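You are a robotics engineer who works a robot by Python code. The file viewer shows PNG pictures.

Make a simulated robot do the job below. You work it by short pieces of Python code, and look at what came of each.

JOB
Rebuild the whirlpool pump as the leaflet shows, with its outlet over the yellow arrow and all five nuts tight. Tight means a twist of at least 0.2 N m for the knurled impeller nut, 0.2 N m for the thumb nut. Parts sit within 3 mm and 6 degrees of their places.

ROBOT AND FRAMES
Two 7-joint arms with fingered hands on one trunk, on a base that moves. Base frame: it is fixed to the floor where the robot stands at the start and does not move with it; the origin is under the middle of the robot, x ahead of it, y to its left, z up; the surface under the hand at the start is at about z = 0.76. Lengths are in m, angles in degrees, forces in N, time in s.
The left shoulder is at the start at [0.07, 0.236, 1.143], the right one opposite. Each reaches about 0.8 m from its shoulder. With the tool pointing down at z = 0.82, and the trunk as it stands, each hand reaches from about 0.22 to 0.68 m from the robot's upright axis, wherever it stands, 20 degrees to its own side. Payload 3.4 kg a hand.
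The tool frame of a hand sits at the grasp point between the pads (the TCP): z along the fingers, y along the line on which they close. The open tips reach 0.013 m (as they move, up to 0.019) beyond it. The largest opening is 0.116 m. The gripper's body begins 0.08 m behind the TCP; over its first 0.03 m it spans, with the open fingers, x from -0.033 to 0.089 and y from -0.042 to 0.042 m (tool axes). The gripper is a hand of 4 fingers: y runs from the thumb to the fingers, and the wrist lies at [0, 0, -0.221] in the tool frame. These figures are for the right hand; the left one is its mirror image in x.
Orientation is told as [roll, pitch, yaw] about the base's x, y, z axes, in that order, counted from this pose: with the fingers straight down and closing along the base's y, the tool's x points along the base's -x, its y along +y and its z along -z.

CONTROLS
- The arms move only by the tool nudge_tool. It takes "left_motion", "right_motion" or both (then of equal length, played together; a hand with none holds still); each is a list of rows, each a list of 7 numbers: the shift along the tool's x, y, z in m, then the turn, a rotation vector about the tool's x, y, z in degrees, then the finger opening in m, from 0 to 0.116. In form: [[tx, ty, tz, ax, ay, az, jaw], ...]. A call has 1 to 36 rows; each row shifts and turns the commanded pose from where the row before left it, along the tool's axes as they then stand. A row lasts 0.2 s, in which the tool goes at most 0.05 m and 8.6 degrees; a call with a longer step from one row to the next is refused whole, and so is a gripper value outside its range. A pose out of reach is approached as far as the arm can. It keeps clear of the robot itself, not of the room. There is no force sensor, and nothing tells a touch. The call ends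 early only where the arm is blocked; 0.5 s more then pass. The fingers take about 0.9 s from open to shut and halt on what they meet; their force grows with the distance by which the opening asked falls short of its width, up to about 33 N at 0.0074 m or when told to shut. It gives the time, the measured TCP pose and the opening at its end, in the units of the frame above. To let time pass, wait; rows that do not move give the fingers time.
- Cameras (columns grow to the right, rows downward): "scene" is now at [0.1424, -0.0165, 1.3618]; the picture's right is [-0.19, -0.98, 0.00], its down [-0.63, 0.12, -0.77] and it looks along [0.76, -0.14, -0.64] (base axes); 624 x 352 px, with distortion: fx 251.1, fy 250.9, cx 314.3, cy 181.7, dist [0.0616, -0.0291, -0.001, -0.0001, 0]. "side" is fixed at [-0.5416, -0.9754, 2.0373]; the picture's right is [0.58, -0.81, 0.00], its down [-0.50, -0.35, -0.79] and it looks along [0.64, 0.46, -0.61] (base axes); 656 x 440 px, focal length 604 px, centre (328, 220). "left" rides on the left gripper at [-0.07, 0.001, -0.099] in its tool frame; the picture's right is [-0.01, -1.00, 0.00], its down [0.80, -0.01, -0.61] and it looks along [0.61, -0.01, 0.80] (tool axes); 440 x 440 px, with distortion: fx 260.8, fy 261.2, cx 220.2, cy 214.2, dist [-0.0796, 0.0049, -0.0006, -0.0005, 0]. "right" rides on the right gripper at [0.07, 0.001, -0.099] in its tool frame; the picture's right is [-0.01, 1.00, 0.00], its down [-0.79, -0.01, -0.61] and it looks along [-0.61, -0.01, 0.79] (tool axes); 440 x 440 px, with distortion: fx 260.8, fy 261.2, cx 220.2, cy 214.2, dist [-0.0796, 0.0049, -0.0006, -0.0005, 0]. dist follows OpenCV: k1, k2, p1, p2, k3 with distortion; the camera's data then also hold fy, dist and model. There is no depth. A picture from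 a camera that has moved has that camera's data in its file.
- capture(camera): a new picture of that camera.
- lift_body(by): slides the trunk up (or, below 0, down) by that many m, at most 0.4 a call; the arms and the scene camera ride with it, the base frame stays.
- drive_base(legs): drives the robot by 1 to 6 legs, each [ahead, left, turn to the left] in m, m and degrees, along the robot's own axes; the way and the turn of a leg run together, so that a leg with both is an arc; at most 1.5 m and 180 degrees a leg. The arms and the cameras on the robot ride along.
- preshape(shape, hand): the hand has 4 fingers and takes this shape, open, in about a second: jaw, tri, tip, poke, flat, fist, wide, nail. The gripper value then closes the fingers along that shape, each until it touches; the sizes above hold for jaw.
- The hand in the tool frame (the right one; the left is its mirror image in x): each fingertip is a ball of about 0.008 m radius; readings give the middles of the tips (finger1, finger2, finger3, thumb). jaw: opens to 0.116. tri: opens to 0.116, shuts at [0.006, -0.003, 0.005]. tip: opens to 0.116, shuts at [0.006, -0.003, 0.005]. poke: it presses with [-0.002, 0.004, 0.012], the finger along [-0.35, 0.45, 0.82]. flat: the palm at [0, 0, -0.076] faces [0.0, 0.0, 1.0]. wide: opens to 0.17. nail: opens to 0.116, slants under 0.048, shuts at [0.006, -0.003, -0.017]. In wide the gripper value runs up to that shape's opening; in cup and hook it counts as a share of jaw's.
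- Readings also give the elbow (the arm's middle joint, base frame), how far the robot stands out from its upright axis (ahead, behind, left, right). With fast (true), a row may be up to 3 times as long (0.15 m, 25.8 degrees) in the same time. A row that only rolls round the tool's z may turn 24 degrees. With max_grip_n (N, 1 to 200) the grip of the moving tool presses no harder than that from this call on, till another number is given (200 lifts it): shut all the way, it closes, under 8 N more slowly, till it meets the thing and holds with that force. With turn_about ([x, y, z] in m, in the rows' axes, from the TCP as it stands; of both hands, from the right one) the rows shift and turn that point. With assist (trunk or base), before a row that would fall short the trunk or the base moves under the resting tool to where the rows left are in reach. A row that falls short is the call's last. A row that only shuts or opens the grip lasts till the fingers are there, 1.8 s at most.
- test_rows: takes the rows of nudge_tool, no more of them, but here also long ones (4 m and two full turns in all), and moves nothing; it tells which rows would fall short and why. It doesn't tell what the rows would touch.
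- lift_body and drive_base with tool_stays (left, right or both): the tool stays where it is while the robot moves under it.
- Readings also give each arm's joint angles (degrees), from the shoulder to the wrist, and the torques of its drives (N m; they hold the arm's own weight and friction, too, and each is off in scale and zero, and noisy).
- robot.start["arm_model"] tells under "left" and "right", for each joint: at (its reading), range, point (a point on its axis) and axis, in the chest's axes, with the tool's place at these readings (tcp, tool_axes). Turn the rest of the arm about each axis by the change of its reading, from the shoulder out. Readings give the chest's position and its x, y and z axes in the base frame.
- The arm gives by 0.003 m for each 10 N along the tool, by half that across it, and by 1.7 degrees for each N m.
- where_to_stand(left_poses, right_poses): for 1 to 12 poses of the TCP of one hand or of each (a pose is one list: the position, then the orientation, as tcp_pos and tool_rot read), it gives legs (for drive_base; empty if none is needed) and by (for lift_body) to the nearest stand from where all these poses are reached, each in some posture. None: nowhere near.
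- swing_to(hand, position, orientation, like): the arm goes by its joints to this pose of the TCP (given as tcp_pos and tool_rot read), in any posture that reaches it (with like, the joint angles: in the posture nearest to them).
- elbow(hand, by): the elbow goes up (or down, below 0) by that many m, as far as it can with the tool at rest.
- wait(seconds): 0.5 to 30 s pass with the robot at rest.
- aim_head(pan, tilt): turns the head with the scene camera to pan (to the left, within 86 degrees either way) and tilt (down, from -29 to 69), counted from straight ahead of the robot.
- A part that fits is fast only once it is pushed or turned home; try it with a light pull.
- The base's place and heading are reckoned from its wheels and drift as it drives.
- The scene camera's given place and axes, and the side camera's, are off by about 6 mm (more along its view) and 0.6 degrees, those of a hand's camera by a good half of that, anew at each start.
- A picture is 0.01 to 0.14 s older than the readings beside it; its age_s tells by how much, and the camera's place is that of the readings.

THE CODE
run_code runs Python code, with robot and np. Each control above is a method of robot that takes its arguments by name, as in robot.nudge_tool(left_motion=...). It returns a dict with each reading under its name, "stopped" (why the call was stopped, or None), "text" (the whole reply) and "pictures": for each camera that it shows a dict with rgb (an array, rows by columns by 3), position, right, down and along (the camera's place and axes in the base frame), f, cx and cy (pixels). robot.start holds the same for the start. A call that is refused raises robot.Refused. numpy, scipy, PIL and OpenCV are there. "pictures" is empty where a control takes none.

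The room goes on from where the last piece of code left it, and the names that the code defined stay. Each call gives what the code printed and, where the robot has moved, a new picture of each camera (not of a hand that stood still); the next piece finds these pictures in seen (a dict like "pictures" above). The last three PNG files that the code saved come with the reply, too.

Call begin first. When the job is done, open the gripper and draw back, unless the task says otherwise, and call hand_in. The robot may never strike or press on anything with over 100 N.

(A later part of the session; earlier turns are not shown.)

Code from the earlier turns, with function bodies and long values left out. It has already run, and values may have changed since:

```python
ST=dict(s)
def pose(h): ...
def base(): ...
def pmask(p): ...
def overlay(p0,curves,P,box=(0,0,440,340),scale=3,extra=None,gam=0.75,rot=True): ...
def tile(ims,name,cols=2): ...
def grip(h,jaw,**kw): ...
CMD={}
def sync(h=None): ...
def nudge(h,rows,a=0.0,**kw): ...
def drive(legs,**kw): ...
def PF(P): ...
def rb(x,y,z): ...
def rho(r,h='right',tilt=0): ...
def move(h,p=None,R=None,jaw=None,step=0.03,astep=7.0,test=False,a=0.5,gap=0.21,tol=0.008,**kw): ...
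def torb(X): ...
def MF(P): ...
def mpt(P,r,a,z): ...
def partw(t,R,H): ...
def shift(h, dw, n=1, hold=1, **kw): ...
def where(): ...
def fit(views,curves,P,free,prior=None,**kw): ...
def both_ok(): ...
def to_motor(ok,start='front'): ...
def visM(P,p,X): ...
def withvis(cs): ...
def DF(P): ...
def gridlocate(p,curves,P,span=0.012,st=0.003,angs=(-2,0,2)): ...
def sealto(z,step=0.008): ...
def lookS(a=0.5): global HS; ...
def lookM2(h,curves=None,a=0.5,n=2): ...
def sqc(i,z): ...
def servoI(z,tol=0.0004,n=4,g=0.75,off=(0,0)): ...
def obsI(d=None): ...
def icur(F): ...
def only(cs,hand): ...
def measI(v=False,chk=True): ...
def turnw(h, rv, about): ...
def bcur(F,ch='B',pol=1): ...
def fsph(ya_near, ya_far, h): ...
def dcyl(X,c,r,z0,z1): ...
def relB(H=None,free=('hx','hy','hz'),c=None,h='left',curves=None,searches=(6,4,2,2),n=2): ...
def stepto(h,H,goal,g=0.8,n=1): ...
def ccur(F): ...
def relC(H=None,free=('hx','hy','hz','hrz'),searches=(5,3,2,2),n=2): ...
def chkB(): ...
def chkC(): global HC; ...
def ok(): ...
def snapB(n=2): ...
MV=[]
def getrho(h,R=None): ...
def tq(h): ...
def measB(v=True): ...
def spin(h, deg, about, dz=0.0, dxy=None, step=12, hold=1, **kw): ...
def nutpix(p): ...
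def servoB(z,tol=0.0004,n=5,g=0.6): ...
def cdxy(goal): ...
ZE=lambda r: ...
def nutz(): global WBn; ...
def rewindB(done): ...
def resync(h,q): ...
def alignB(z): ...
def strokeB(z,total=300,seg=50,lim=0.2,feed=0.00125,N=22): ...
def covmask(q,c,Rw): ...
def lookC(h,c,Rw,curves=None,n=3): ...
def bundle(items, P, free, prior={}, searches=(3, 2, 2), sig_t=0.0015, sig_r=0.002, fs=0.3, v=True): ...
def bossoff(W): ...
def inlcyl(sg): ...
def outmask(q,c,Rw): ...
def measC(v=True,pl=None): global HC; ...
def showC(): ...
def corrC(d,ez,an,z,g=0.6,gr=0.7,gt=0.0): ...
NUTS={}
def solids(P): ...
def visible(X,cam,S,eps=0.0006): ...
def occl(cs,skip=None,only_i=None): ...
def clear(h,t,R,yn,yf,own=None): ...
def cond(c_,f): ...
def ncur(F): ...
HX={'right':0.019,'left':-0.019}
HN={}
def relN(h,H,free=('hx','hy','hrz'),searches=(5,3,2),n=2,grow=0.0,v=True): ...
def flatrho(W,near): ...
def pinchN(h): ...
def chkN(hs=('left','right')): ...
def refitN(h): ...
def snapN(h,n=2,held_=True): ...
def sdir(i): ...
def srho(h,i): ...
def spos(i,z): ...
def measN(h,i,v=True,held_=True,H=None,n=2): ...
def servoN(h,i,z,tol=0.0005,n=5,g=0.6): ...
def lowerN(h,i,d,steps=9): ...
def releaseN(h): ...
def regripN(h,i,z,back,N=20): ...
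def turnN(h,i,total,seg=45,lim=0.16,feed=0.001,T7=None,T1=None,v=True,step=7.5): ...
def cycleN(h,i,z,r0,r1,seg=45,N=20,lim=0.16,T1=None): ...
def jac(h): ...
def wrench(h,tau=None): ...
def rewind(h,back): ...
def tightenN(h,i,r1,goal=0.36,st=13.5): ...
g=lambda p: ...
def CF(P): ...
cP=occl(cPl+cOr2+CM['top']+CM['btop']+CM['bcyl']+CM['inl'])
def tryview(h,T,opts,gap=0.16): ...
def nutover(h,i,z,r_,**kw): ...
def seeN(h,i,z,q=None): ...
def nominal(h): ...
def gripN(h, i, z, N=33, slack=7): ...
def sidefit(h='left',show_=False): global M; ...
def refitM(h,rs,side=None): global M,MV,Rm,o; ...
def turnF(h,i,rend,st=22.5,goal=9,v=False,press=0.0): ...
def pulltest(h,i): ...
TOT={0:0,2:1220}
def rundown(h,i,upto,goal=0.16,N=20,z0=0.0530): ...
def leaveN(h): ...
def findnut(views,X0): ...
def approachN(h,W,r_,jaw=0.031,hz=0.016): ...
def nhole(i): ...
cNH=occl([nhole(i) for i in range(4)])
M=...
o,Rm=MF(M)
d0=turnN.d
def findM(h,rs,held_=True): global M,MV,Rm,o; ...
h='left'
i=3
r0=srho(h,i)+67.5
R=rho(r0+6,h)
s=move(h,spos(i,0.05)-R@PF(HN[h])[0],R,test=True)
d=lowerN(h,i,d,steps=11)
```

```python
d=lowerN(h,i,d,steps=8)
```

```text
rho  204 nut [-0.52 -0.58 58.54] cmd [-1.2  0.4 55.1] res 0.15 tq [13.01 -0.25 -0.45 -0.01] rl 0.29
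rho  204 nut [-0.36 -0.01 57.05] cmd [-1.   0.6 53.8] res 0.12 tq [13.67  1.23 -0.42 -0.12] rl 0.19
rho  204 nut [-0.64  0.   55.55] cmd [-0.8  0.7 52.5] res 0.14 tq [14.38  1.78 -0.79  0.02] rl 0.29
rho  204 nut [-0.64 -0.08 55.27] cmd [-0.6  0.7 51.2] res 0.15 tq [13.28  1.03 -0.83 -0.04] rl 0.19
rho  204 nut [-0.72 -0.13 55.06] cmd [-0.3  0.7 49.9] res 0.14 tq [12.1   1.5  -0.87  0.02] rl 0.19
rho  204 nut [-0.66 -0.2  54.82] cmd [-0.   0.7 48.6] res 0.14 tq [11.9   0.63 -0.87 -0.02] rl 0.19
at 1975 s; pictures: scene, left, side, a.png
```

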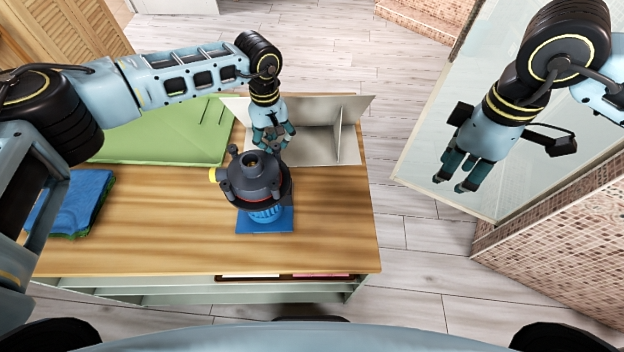

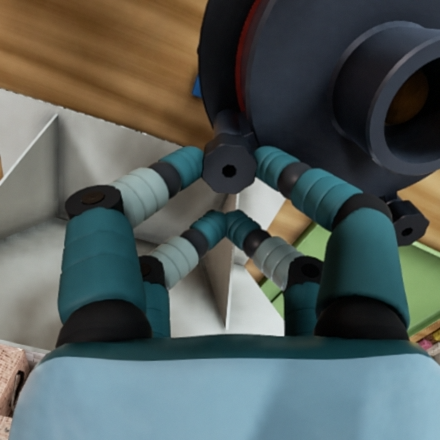

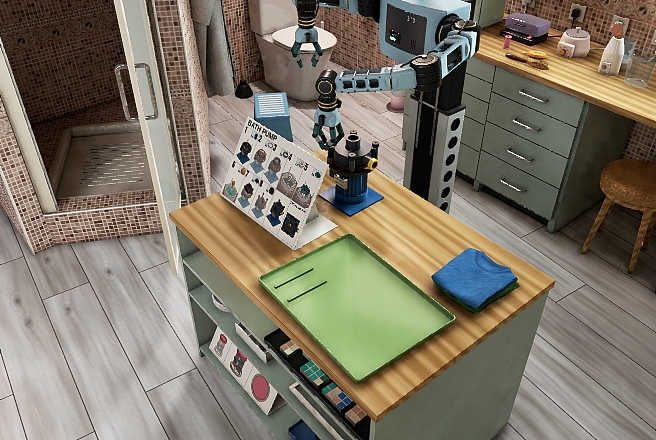

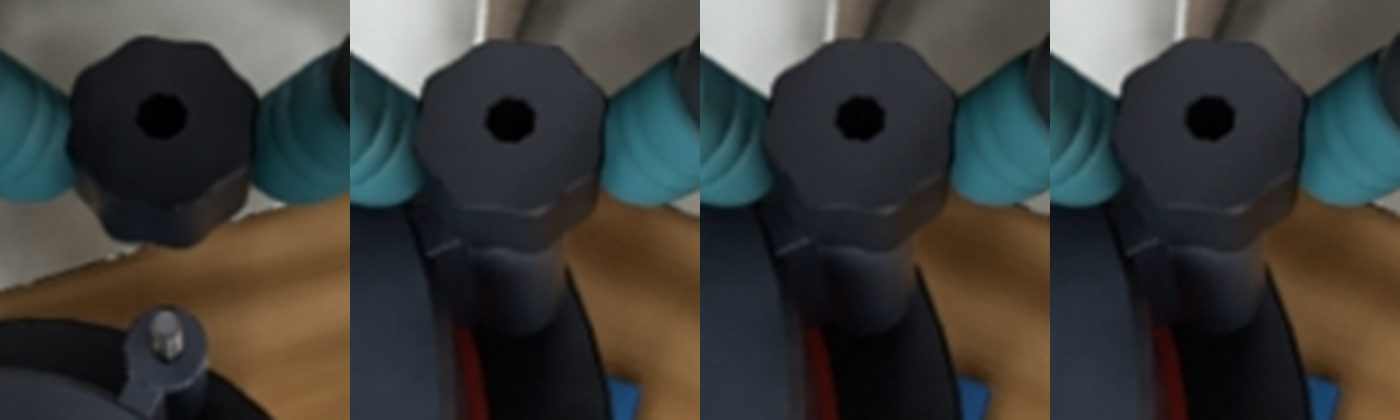

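```python
shift(h,Rm@np.array([-0.0011,-0.0002,0.0006])); d=measN(h,i)
def turnV(h,i,total,off,seg=45):
    H=HN[h]; ab=[H['hx'],H['hy'],0.005]; n=int(round(total/seg))
    for k in range(n):
        r=spin(h,total/n,ab,dz=0.001*total/n/360,step=7.5); assert not r.get('stopped'); d=measN(h,i)
    return d
d0=turnV(h,i,133,None); TOT[3]=133
shift(h,[0,0,0.004],n=2); d=measN(h,i); print('rose',(d[2]-d0[2])*1e3)
tile([overlay(measN.p,[],M,box=(140,70,310,240),scale=4,gam=0.6)],'a.png',1)
```

```text
rho  203 nut [-0.82 -0.26 54.76] cmd [-1.1  0.5 49.2] res 0.15 tq [12.24  1.52 -0.77  0.04] rl 0.09
rho  159 nut [-1.44  0.28 54.51] cmd [-1.1  0.5 49.1] res 0.19 tq [12.33  0.06 -0.7  -0.08] rl 0.22
rho  115 nut [-0.57  0.84 53.88] cmd [-1.1  0.5 48.9] res 0.27 tq [11.37 -0.87 -1.27 -0.08] rl 0.06
rho   71 nut [-0.19  0.8  53.64] cmd [-1.1  0.5 48.8] res 0.08 tq [10.84  0.54 -0.73 -0.14] rl 0.29
rho   71 nut [-0.19  0.8  54.38] cmd [-1.1  0.5 52.8] res 0.10 tq [14.22  0.3  -0.58 -0.06] rl 0.29
rose 0.7323629847102442
at 1981 s; pictures: scene, left, side, a.png
```

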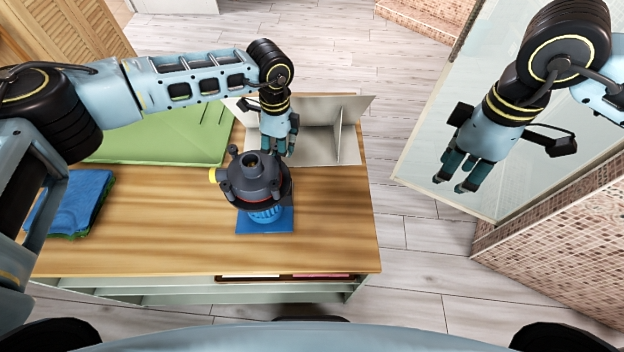

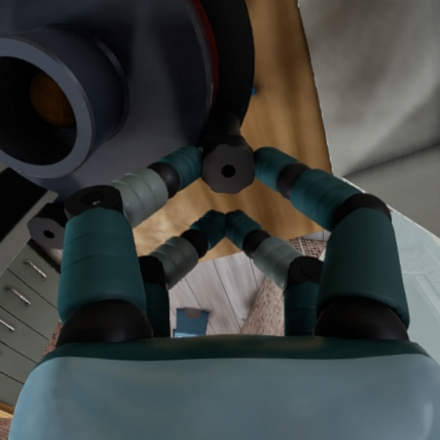

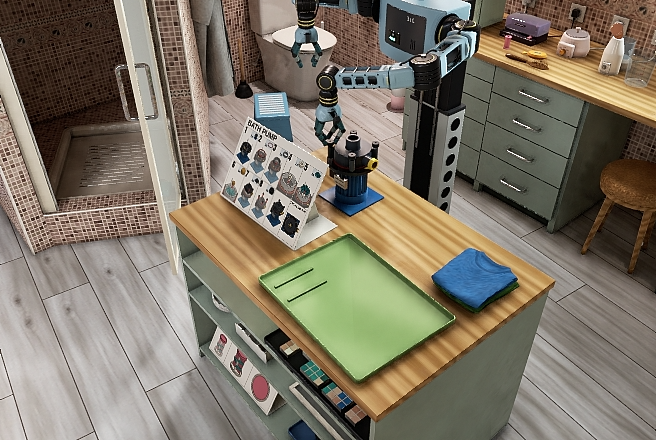

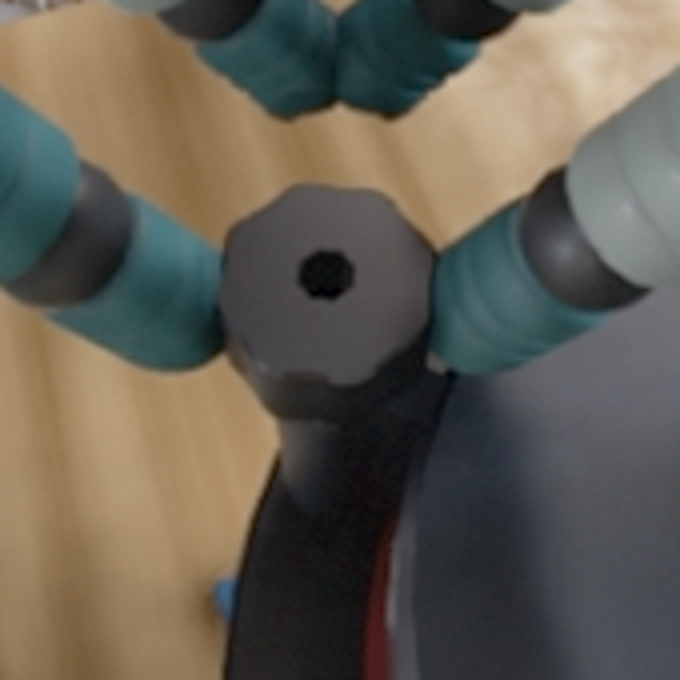

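```python
shift(h,[0,0,-0.001]); NUTS[3]=0.0527
def rundown(h,i,upto,goal=0.17,N=20,z0=0.0530,slack=7,off=0):
    r0=srho(h,i)+67.5; r1=r0-135
    while TOT[i]<upto-25:
        z=z0-0.001*TOT[i]/360
        releaseN(h); rewind(h,r0-off-getrho(h)); zn=gripN(h,i,z,N=N,slack=slack); assert abs(zn-z)<0.0022,'height not as expected'
        TOT[i]+=turnF(h,i,max(r1,getrho(h)-(upto-TOT[i])),st=34,goal=goal); NUTS[i]=z0-0.001*TOT[i]/360
        if turnF.tr[-1]>goal: print('torque rises'); break
    print('total',round(TOT[i]))
rundown(h,i,1220,slack=2,off=2)
tile([overlay(turnF.p,[],M,box=(140,70,310,240),scale=4,gam=0.6)],'a.png',1)
```

```text
grip nut 3 rho 203 z seen 52.6 flats -3 (0.44,59) in hand [-18.2  -0.5  15.8]  turned 133 twist [0.04, 0.04, 0.06, 0.02] max force 3.9
grip nut 3 rho 203 z seen 52.3 flats -1 (0.46,62) in hand [-19.    0.7  15.5]  turned 133 twist [0.0, -0.01, -0.02, 0.04] max force 3.4
grip nut 3 rho 203 z seen 51.8 flats 3 (0.45,59) in hand [-19.5  -0.5  15.2]  turned 133 twist [0.08, 0.09, 0.07, -0.01] max force 3.7
grip nut 3 rho 165 z seen 50.2 flats -1 (0.44,81) in hand [-19.3   0.   15.4]  turned 94 twist [0.06, 0.08, 0.09] max force 3.6
grip nut 3 rho 203 z seen 51.3 flats 2 (0.48,60) in hand [-18.6   0.1  16.1]  turned 133 twist [0.0, 0.05, 0.05, 0.05] max force 3.9
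grip nut 3 rho 163 z seen 49.6 flats -1 (0.43,81) in hand [-19.1   0.3  15.1]  turned 92 twist [0.09, 0.05, 0.09] max force 3.7
grip nut 3 rho 203 z seen 50.6 flats -1 (0.45,61) in hand [-19.4   0.1  15.9]  turned 133 twist [0.04, 0.06, 0.04, 0.03] max force 4.1
grip nut 3 rho 203 z seen 50.6 flats 4 (0.43,60) in hand [-19.1  -0.1  16.2]  turned 133 twist [0.1, 0.04, 0.04, 0.08] max force 2.8
grip nut 3 rho 168 z seen 48.5 flats -1 (0.44,81) in hand [-19.8   0.2  15.6]  turned 97 twist [0.11, 0.08, 0.04] max force 4.1
total 1214
at 2138 s; pictures: scene, left, side, a.png
```

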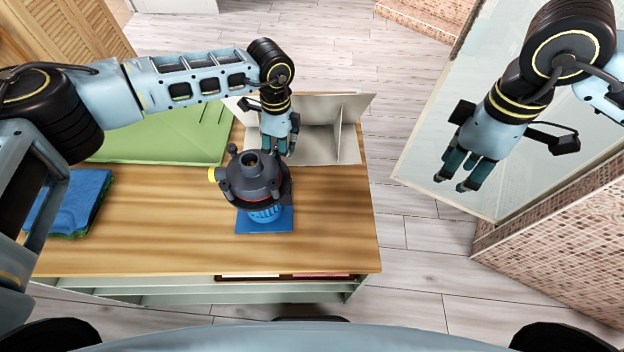

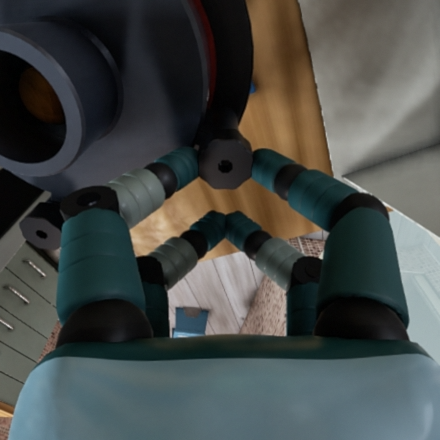

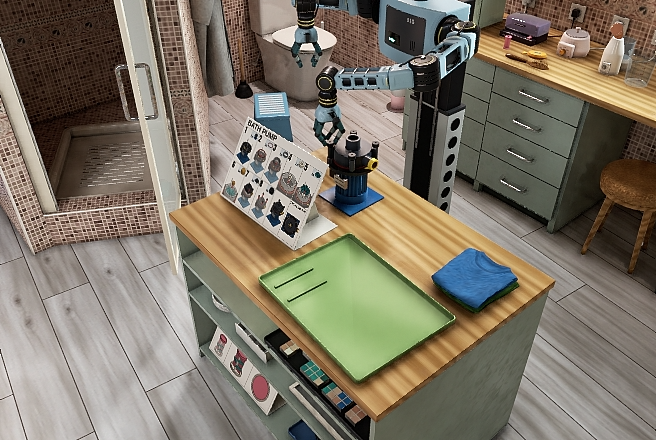

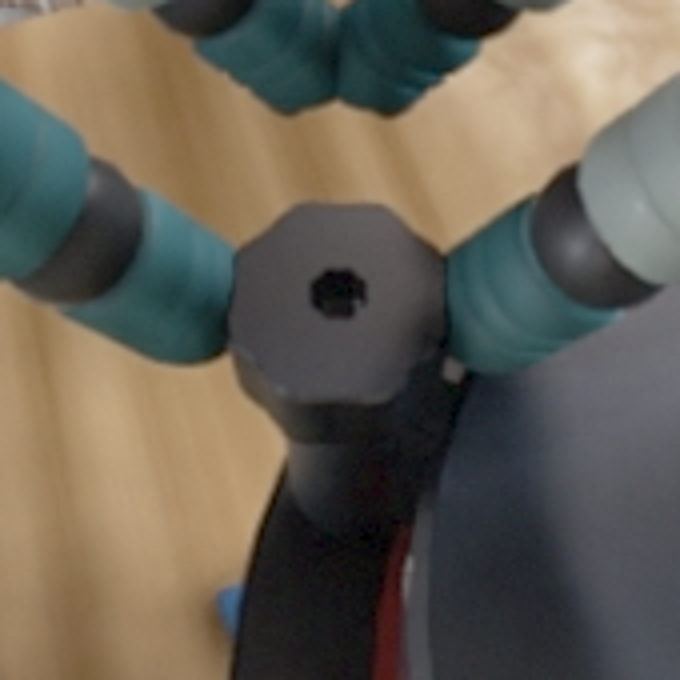

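```python
def goto_nut(h,i,rs,re):
    # from an open grip at any nut: up, over, along the arc (for the idle torques), down to just over the nut
    releaseN(h); sync(h); z=CMD[h][0][2]-M['mz']
    if z<0.135: shift(h,[0,0,0.14-z],n=6); sync(h)
    nominal(h); r_=getrho(h); n=int(np.ceil(abs(re-r_)/120)) or 1; p0=CMD[h][0]; p1=spos(i,0.125)-rho(re,h)@PF(HN[h])[0]
    for k in range(1,n+1): move(h,p0+(p1-p0)*k/n,rho(r_+(re-r_)*k/n,h),gap=0.18,step=0.02)
    nutover(h,i,NUTS[i]+0.028,re,step=0.015); rewind(h,rs-re)
    d=measN(h,i,v=False); shift(h,Rm@(np.array([0,0,NUTS[i]+0.011])-d),n=4)
i=1; r0=srho(h,i)+67.5; r1=r0-135; print(r0,r1)
goto_nut(h,i,r0,r1); print(ST['left_joint angles'])
zn=gripN(h,i,NUTS[i],N=20); TOT[i]+=turnF(h,i,r1,st=34,goal=0.17); print(ST['left_joint angles'])
tile([overlay(turnF.p,[],M,box=(140,70,310,240),scale=4,gam=0.6)],'a.png',1)
```

```text
25.31105502377784 -109.68894497622216
[82.9, 55.8, -93.1, 120.5, -98.2, 84.4, 0.4]
grip nut 1 rho 26 z seen 51.4 flats 2 (0.41,43) in hand [-19.    0.5  16.9]  turned 135 twist [-0.02, 0.08, 0.07, 0.07] max force 2.4
[85.9, 57.7, -98.0, 115.2, -97.0, 80.6, -141.8]
at 2167 s; pictures: scene, left, side, a.png
```

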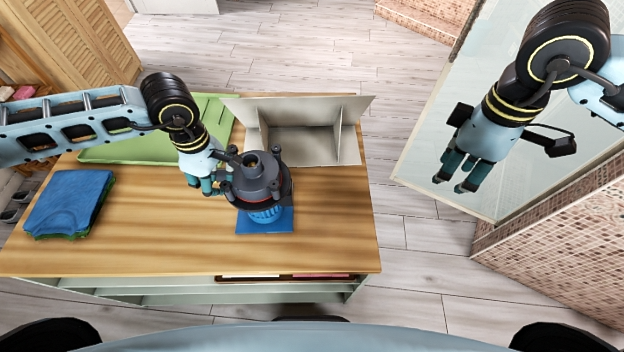

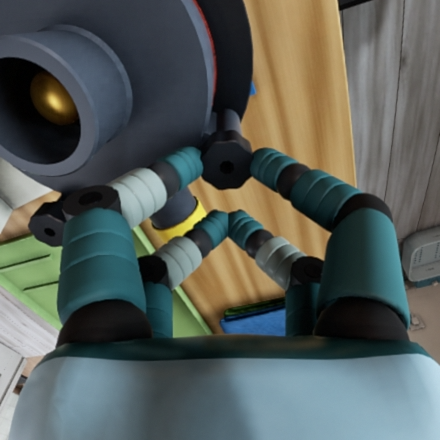

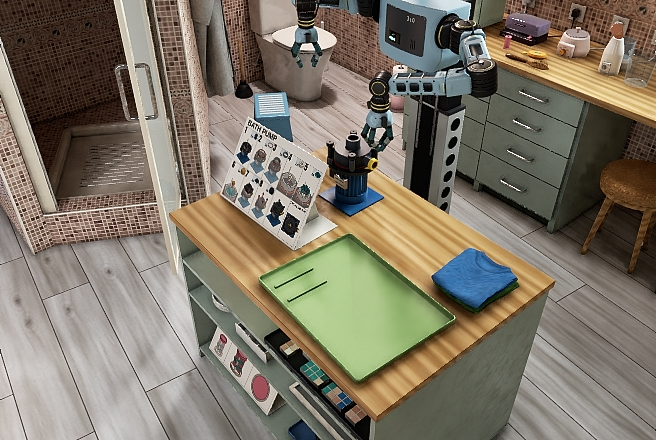

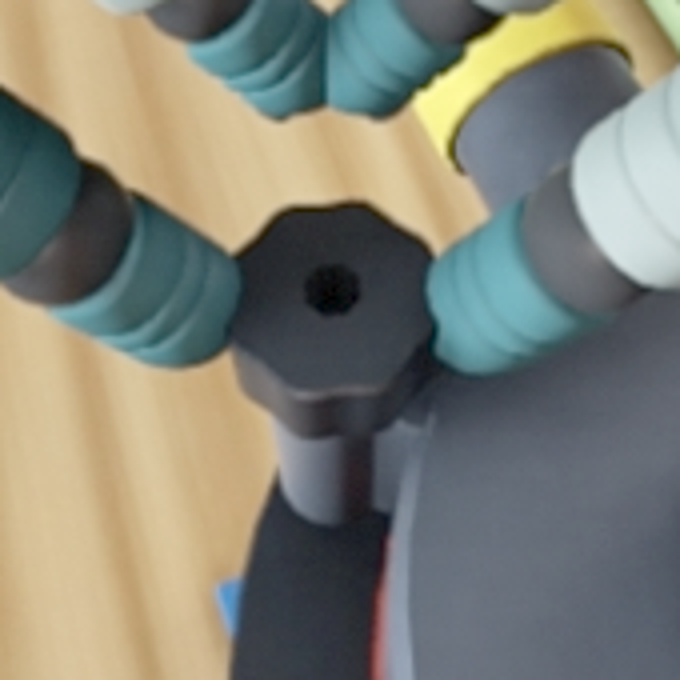

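```python
rundown(h,i,1220,z0=0.0524)
tile([overlay(turnF.p,[],M,box=(140,70,310,240),scale=4,gam=0.6)],'a.png',1); print(TOT)
```

```text
grip nut 1 rho 32 z seen 50.2 flats -1 (0.44,64) in hand [-19.2   1.   16.6]  turned 142 twist [0.08, -0.01, 0.06, 0.08] max force 2.4
grip nut 1 rho 25 z seen 50.4 flats 1 (0.43,49) in hand [-19.3   0.7  15.5]  turned 135 twist [0.05, 0.02, 0.09, -0.01] max force 2.9
grip nut 1 rho 32 z seen 49.8 flats -0 (0.50,58) in hand [-19.4   0.2  15.9]  turned 142 twist [0.01, 0.1, 0.01, 0.1] max force 2.4
grip nut 1 rho 31 z seen 49.6 flats -0 (0.47,60) in hand [-19.4   0.2  16.4]  turned 140 twist [0.06, 0.01, 0.03, 0.05] max force 2.4
grip nut 1 rho 25 z seen 49.0 flats 2 (0.44,51) in hand [-19.4   0.4  16. ]  turned 135 twist [0.07, 0.02, 0.01, 0.03] max force 1.8
grip nut 1 rho -12 z seen 49.2 flats -1 (0.43,71) in hand [-19.3   0.1  15.4]  turned 97 twist [0.09, 0.07, 0.06] max force 5.9
grip nut 1 rho -12 z seen 48.9 flats -2 (0.47,69) in hand [-18.6  -0.1  16. ]  turned 97 twist [-0.03, 0.07, 0.04] max force 2.0
grip nut 1 rho 31 z seen 48.1 flats -1 (0.47,58) in hand [-19.5   0.4  15.9]  turned 62 twist [-0.0, -0.04] max force 1.8
total 1220
{0: np.float64(1216.8627263063408), 2: 1220, 1: np.float64(1220.0), 3: np.float64(1213.7005047859996)}
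at 2307 s; pictures: scene, left, side, a.png
```

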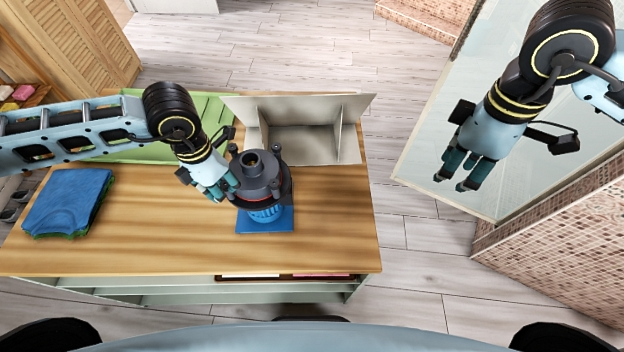

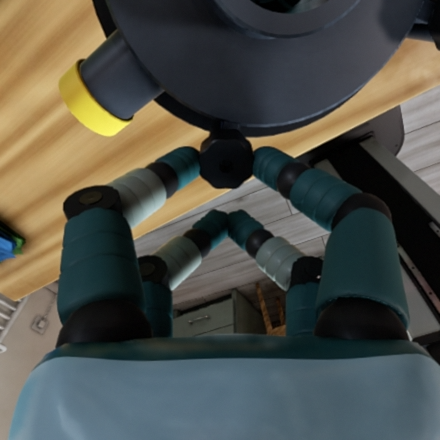

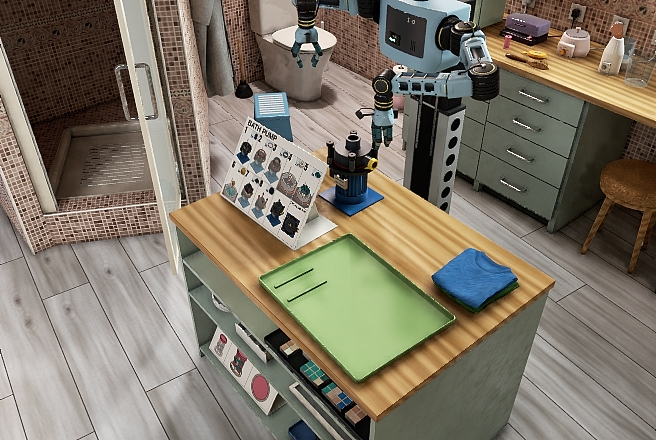

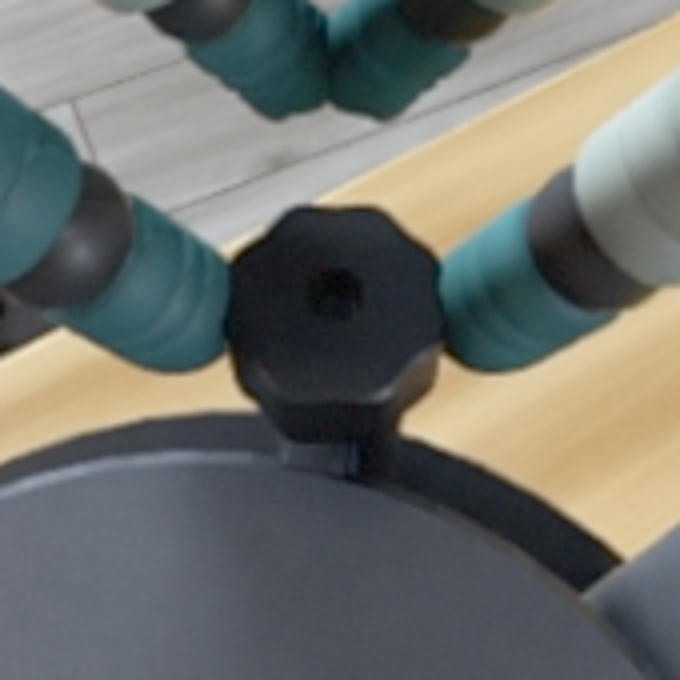

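```python
def getrho(h,R=None):
    R=pose(h)[1] if R is None else R
    r=np.degrees(np.arctan2(-R[1,0],-R[0,0]))-base()[1]; j=ST[h+'_joint angles'][6]; g=j+35 if h=='left' else 155-j
    return r+360*np.round((g-r)/360)
def gripN(h,i,z,N=33,hi=None):
    nominal(h); ab=[HX[h],0.0006,0.005]
    d=measN(h,i,v=False); zn,da=seeN(h,i,z); r_=getrho(h)
    if r_+da>hi: da-=45
    if abs(da)>4 and seeN.amp>0.2: spin(h,-da,ab,step=6)
    for k in range(6):
        d=measN(h,i,v=False); zn,da=seeN(h,i,z); t,R=measN.t; e=seeN.c-partw(t,R,HN[h])[0]; et=R.T@e
        assert seeN.n>=18 and np.linalg.norm(e[:2])<0.006,'nut not seen'
        if abs(et[0])<0.0009 and abs(et[1])<0.0015 and abs(et[2])<0.0012: break
        if k<5: shift(h,e*[0.7,0.7,0.85],n=int(abs(e[2])/0.005)+1)
    x=R.T@(seeN.c-t); HN[h]=dict(HN[h],hx=x[0],hy=x[1],hz=x[2])
    grip(h,0.0,max_grip_n=N); nudge(h,[[0,0,0,0,0,0,0]])
    print('grip nut',i,'rho %.0f'%getrho(h),'z seen %.1f'%(zn*1e3),'flats %.0f'%da,'in hand',np.round(x*1e3,1),end=' ')
    return zn
RNG={('left',1):(25.3,-109.7,32),('left',2):(115.3,-19.7,122),('left',3):(203,70.3,207),('left',0):(212,160.3,218)}
ZG=0.0486
def snug(h,i,upto,goal,first=True,N=33,st=18,v=False):
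    r0,r1,hi=RNG[h,i]
    while TOT[i]<upto-12:
        if first: goto_nut(h,i,r0,r1); first=False
        else: releaseN(h); rewind(h,r0-getrho(h))
        gripN(h,i,ZG,N=N,hi=hi); end=max(r1,getrho(h)-(upto-TOT[i]))
        if getrho(h)-end<4: print(); continue
        TOT[i]+=turnF(h,i,end,st=st,goal=goal,v=v); tr=turnF.tr
        if tr[-1]>goal and (len(tr)<2 or tr[-2]>goal-0.07 or tr[-1]>goal+0.08): break
    print('nut',i,'total',round(TOT[i]),'twist',turnF.tr[-3:])
for k in NUTS: NUTS[k]=0.049
TOT[1]+=turnF(h,1,-109.7,st=18,goal=0.17)
snug(h,1,1370,0.17,first=False)
snug(h,3,1370,0.17)
```

```text
turned 79 twist [0.05, -0.01, 0.0, 0.04] max force 3.2
grip nut 1 rho 25 z seen 47.9 flats 1 in hand [-18.6  -0.7  15.3]  turned 71 twist [0.01, -0.01, 0.03, -0.02] max force 4.8
nut 1 total 1370 twist [-0.01, 0.03, -0.02]
grip nut 3 rho 203 z seen 49.8 flats 4 in hand [-18.6   0.6  16.1]  turned 132 twist [0.03, 0.05, 0.02, 0.02, 0.07, 0.06, 0.04] max force 5.0
grip nut 3 rho 165 z seen 48.0 flats -1 in hand [-19.2   0.6  16.3]  turned 24 twist [0.08] max force 2.4
nut 3 total 1370 twist [0.08]
at 2378 s; pictures: scene, left, side
```

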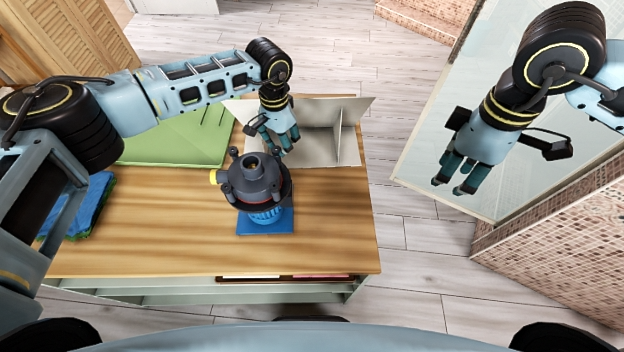

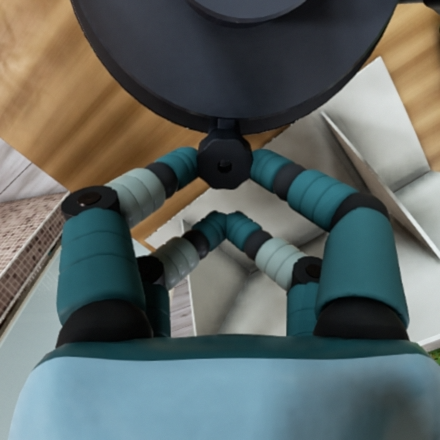

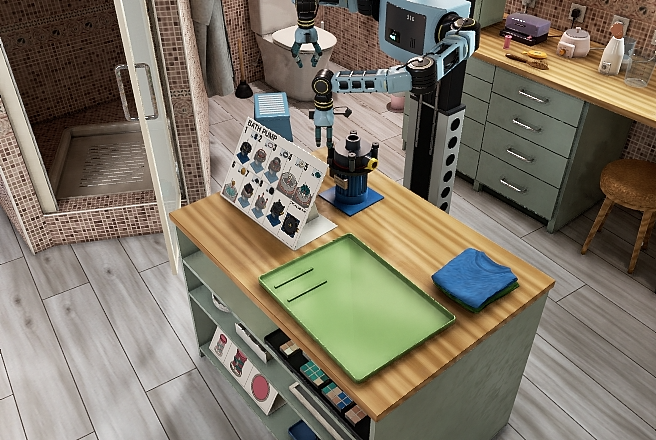

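```python
releaseN(h); sync(h); shift(h,[0,0,0.075],n=6); sync(h); nominal(h)
R=rho(218,h); s=move(h,spos(0,0.06)-R@PF(HN[h])[0],R,test=True); print(s); assert s.startswith('every')
snug(h,0,1370,0.17); print(ST['left_joint angles'])
snug(h,2,1370,0.17)
```

```text
every row is in reach gap 0.378
grip nut 0 rho 212 z seen 48.6 flats 0 in hand [-19.1   0.3  16.5]  turned 52 twist [0.02, 0.08, 0.05] max force 3.8
grip nut 0 rho 207 z seen 50.7 flats -5 in hand [-19.8   1.2  15.3]  turned 47 twist [0.02, 0.06, 0.06] max force 6.0
grip nut 0 rho 205 z seen 48.5 flats 2 in hand [-19.    0.6  16.3]  turned 45 twist [0.07, 0.05] max force 3.1
nut 0 total 1361 twist [0.07, 0.05]
[82.0, 37.2, -91.8, 79.9, -95.3, 82.2, 113.5]
grip nut 2 rho 106 z seen 47.5 flats 0 in hand [-19.3   1.2  16.9]  turned 126 twist [0.05, 0.07, 0.08, 0.09, 0.03, 0.04, -0.01] max force 4.7
grip nut 2 rho 115 z seen 47.8 flats 1 in hand [-18.3  -0.2  16.8]  turned 24 twist [0.11] max force 2.8
nut 2 total 1370 twist [0.11]
at 2472 s; pictures: scene, left, side
```

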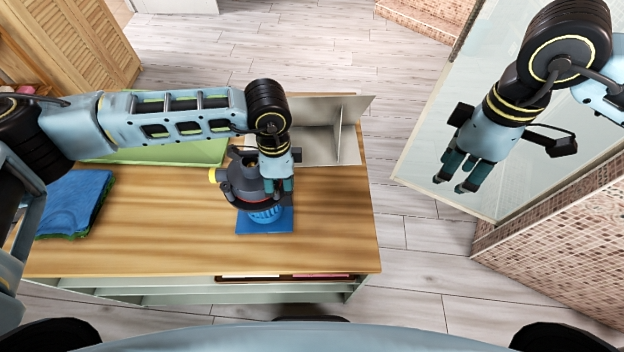

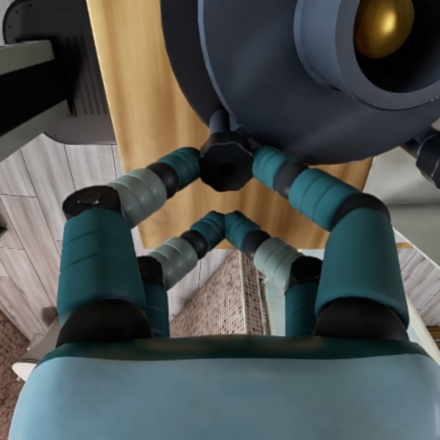

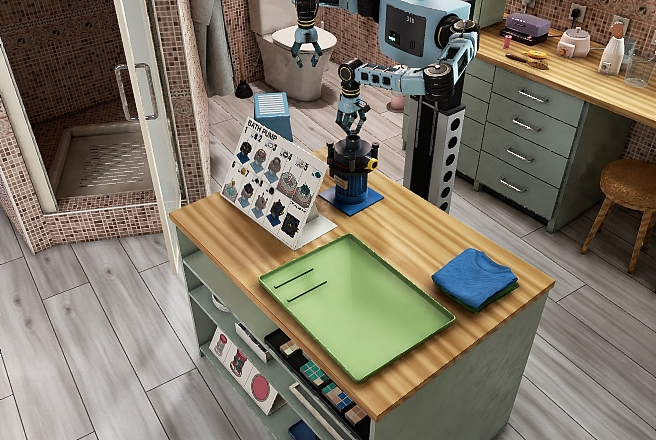

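```python
import inspect
print(TOT, RNG, ZG)
print(getrho('left'))
```

```text
{0: np.float64(1360.5627263063411), 2: np.float64(1370.0), 1: np.float64(1370.0), 3: np.float64(1370.0)} {('left', 1): (25.3, -109.7, 32), ('left', 2): (115.3, -19.7, 122), ('left', 3): (203, 70.3, 207), ('left', 0): (212, 160.3, 218)} 0.0486
91.09999999999997
at 2472 s; pictures: none, as the robot has not moved
```

```python
h='left'
TOT[2]+=turnF(h,2,getrho(h)-72,st=18,goal=0.2)
print(TOT)
```

```text
turned 72 twist [0.14, 0.11, 0.13, 0.17] max force 4.2
{0: np.float64(1360.5627263063411), 2: np.float64(1442.0), 1: np.float64(1370.0), 3: np.float64(1370.0)}
at 2477 s; pictures: scene, left, side
```

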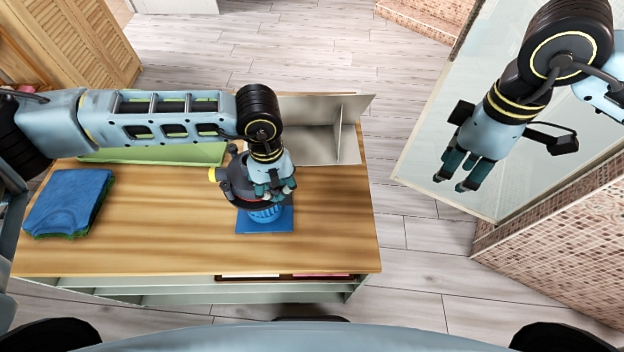

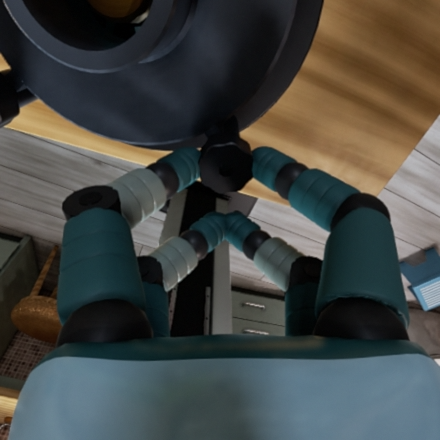

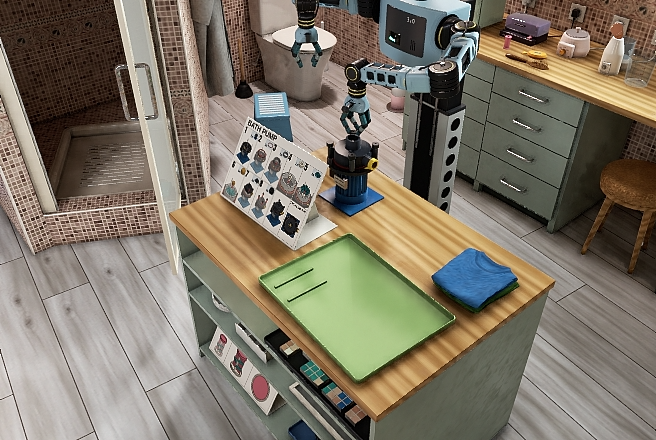

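```python
snug('left',0,1455,0.2)
print(TOT)
```

```text
grip nut 0 rho 206 z seen 48.6 flats 2 in hand [-18.4   0.6  17.1]  turned 46 twist [0.09, 0.15, 0.12] max force 2.6
grip nut 0 rho 212 z seen 48.6 flats 3 in hand [-18.2   0.7  15.9]  turned 48 twist [0.15, 0.18, 0.19] max force 4.1
nut 0 total 1455 twist [0.15, 0.18, 0.19]
{0: np.float64(1455.0), 2: np.float64(1442.0), 1: np.float64(1370.0), 3: np.float64(1370.0)}
at 2515 s; pictures: scene, left, side
```

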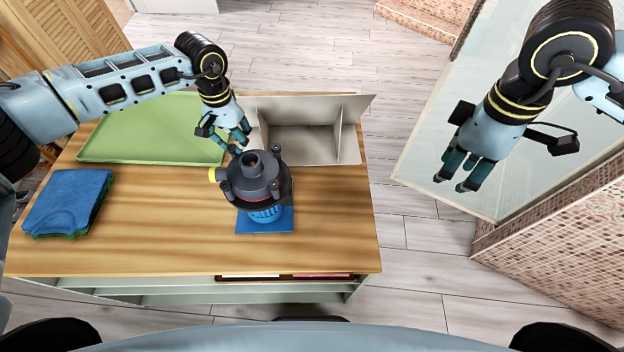

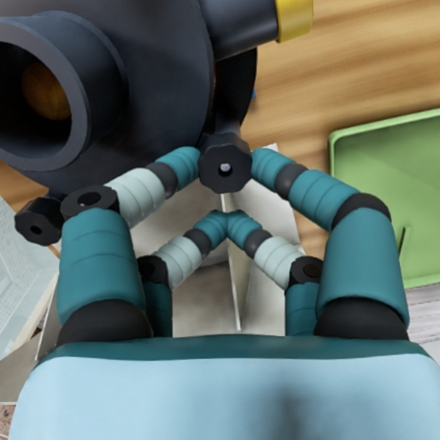

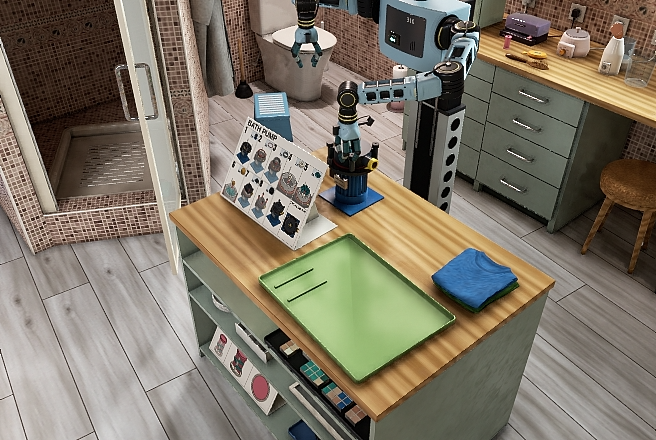

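```python
snug('left',1,1490,0.2)
snug('left',3,1490,0.2)
print(TOT)
```

```text
grip nut 1 rho 4 z seen 48.3 flats 0 in hand [-19.2   0.6  16.5]  turned 114 twist [0.02, 0.02, 0.05, 0.03, 0.13, 0.16] max force 3.4
nut 1 total 1484 twist [0.03, 0.13, 0.16]
grip nut 3 rho 188 z seen 48.7 flats -2 in hand [-18.8   0.5  16.3]  turned 84 twist [0.11, 0.13, 0.16, 0.17, 0.21] max force 4.9
nut 3 total 1454 twist [0.16, 0.17, 0.21]
{0: np.float64(1455.0), 2: np.float64(1442.0), 1: np.float64(1483.8), 3: np.float64(1454.0714285714287)}
at 2583 s; pictures: scene, left, side
```

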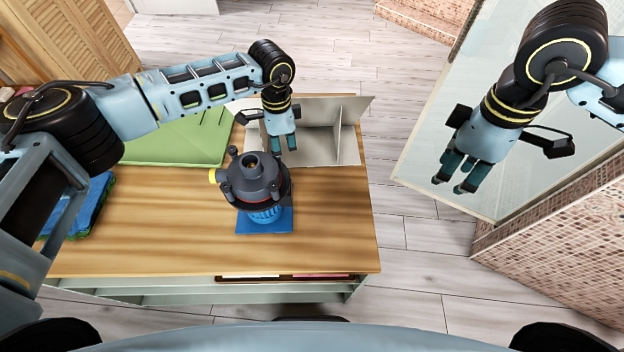

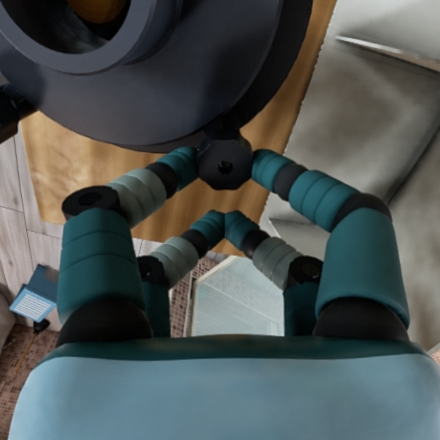

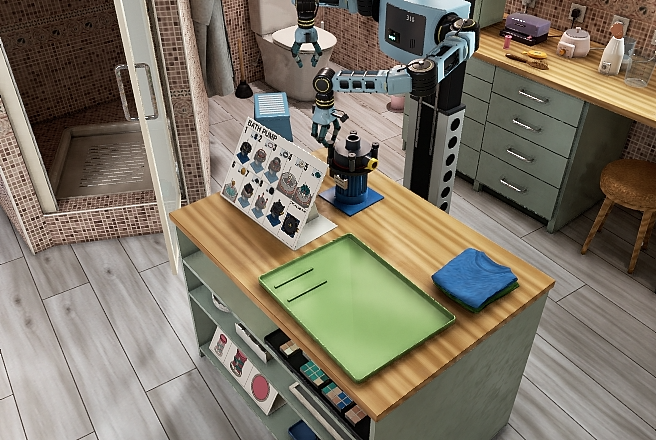

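```python
snug('left',2,1545,0.31)
snug('left',0,1550,0.31)
print(TOT)
```

```text
grip nut 2 rho 115 z seen 47.8 flats 3 in hand [-19.2   0.3  16.5]  turned 86 twist [0.22, 0.21, 0.25, 0.31, 0.41] max force 2.6
nut 2 total 1528 twist [0.25, 0.31, 0.41]
grip nut 0 rho 218 z seen 47.9 flats -0 in hand [-18.8   0.7  15.8]  turned 58 twist [0.26, 0.3, 0.33] max force 2.3
nut 0 total 1513 twist [0.26, 0.3, 0.33]
{0: np.float64(1512.6), 2: np.float64(1527.8333333333333), 1: np.float64(1483.8), 3: np.float64(1454.0714285714287)}
at 2635 s; pictures: scene, left, side
```

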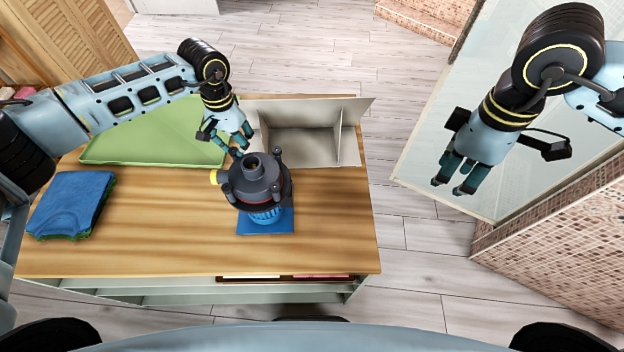

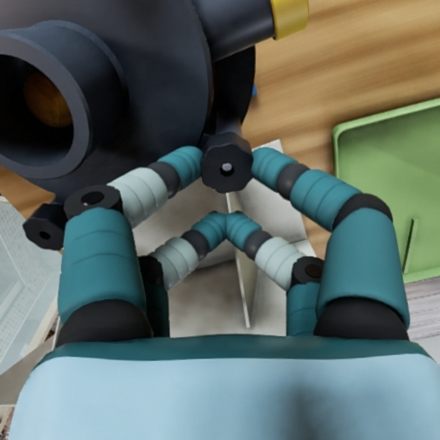

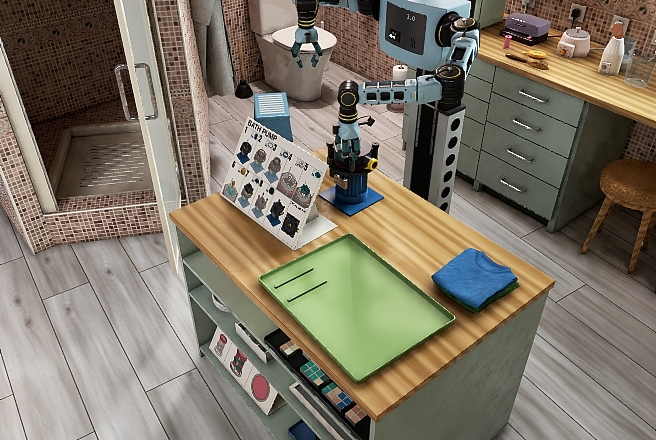

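```python
snug('left',1,1620,0.32)
snug('left',3,1580,0.32)
print(TOT)
```

```text
grip nut 1 rho 31 z seen 47.2 flats -1 in hand [-18.6   0.4  15.9]  turned 85 twist [0.16, 0.23, 0.21, 0.28, 0.35] max force 4.3
nut 1 total 1569 twist [0.21, 0.28, 0.35]
grip nut 3 rho 199 z seen 49.7 flats -1 in hand [-19.1   0.2  15.1]  turned 54 twist [0.24, 0.28, 0.35] max force 5.3
nut 3 total 1508 twist [0.24, 0.28, 0.35]
{0: np.float64(1512.6), 2: np.float64(1527.8333333333333), 1: np.float64(1568.925), 3: np.float64(1508.0408163265306)}
at 2698 s; pictures: scene, left, side
```

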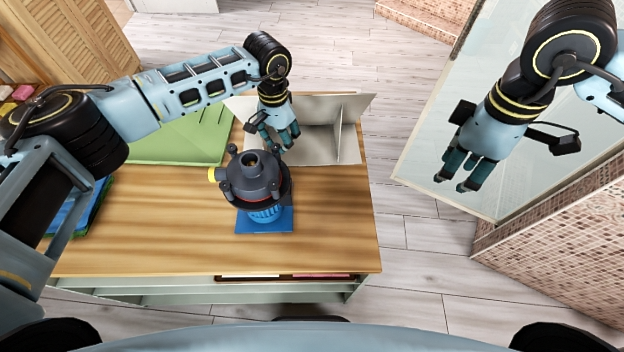

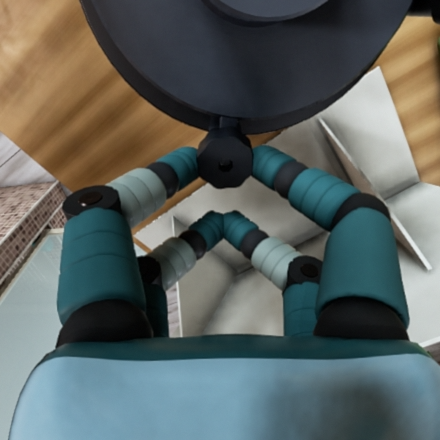

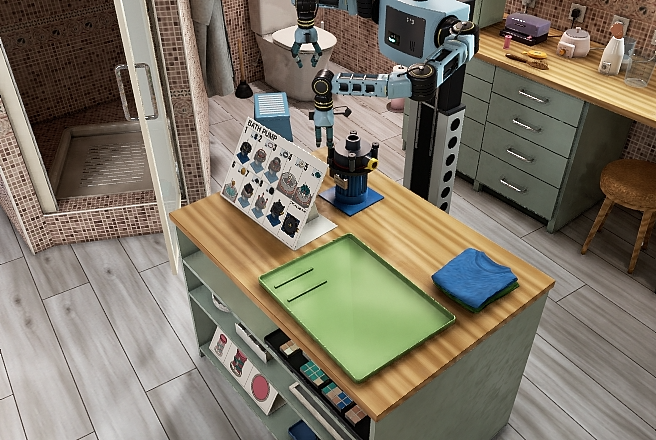

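```python
snug('left',2,TOT[2]+45,0.38,st=9)
snug('left',0,TOT[0]+45,0.38,st=9)
print(TOT)
```

```text
grip nut 2 rho 91 z seen 47.6 flats 1 in hand [-19.    0.5  17. ]  turned 27 twist [0.26, 0.42, 0.43] max force 2.9
nut 2 total 1555 twist [0.26, 0.42, 0.43]
grip nut 0 rho 174 z seen 48.3 flats 0 in hand [-19.4   0.4  15.9]  turned 14 twist [0.19, 0.34] max force 1.8
grip nut 0 rho 217 z seen 47.7 flats 0 in hand [-18.9   0.7  16. ]  turned 32 twist [0.12, 0.34, 0.36, 0.39] max force 2.1
nut 0 total 1558 twist [0.34, 0.36, 0.39]
{0: np.float64(1557.6), 2: np.float64(1554.8333333333333), 1: np.float64(1568.925), 3: np.float64(1508.0408163265306)}
at 2760 s; pictures: scene, left, side
```

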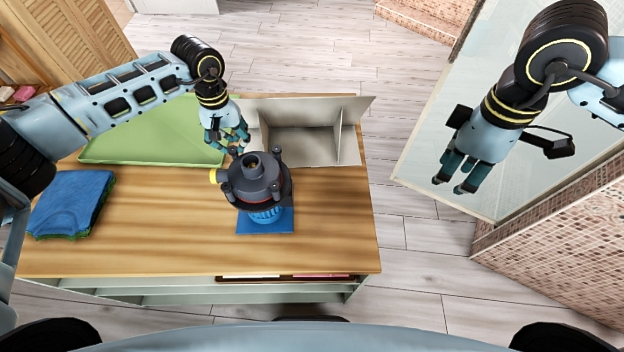

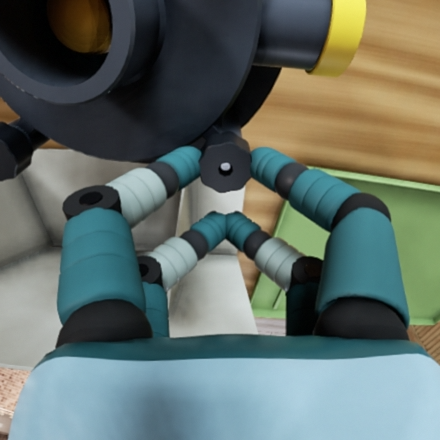

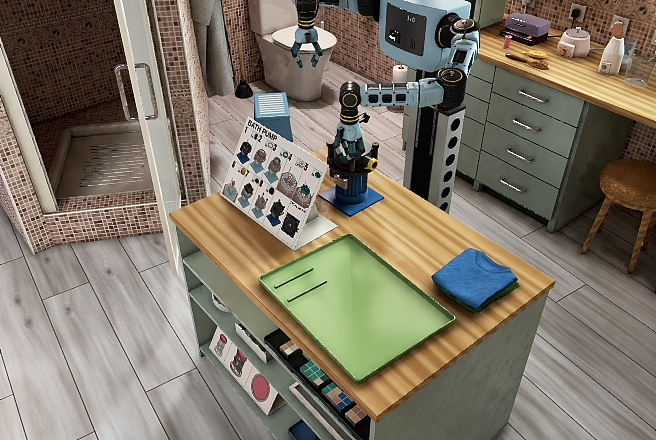

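```python
snug('left',1,TOT[1]+54,0.38,st=9)
snug('left',3,TOT[3]+54,0.38,st=9)
print(TOT)
```

```text
grip nut 1 rho 7 z seen 48.2 flats 2 in hand [-20.5   1.5  15.6]  turned 18 twist [0.37, 0.4] max force 3.6
nut 1 total 1587 twist [0.37, 0.4]
grip nut 3 rho 203 z seen 49.5 flats -3 in hand [-18.6   1.1  16.2]  turned 54 twist [0.23, 0.34, 0.35, 0.35, 0.27, 0.24] max force 10.5
nut 3 total 1562 twist [0.35, 0.27, 0.24]
{0: np.float64(1557.6), 2: np.float64(1554.8333333333333), 1: np.float64(1586.925), 3: np.float64(1562.0408163265306)}
at 2819 s; pictures: scene, left, side
```

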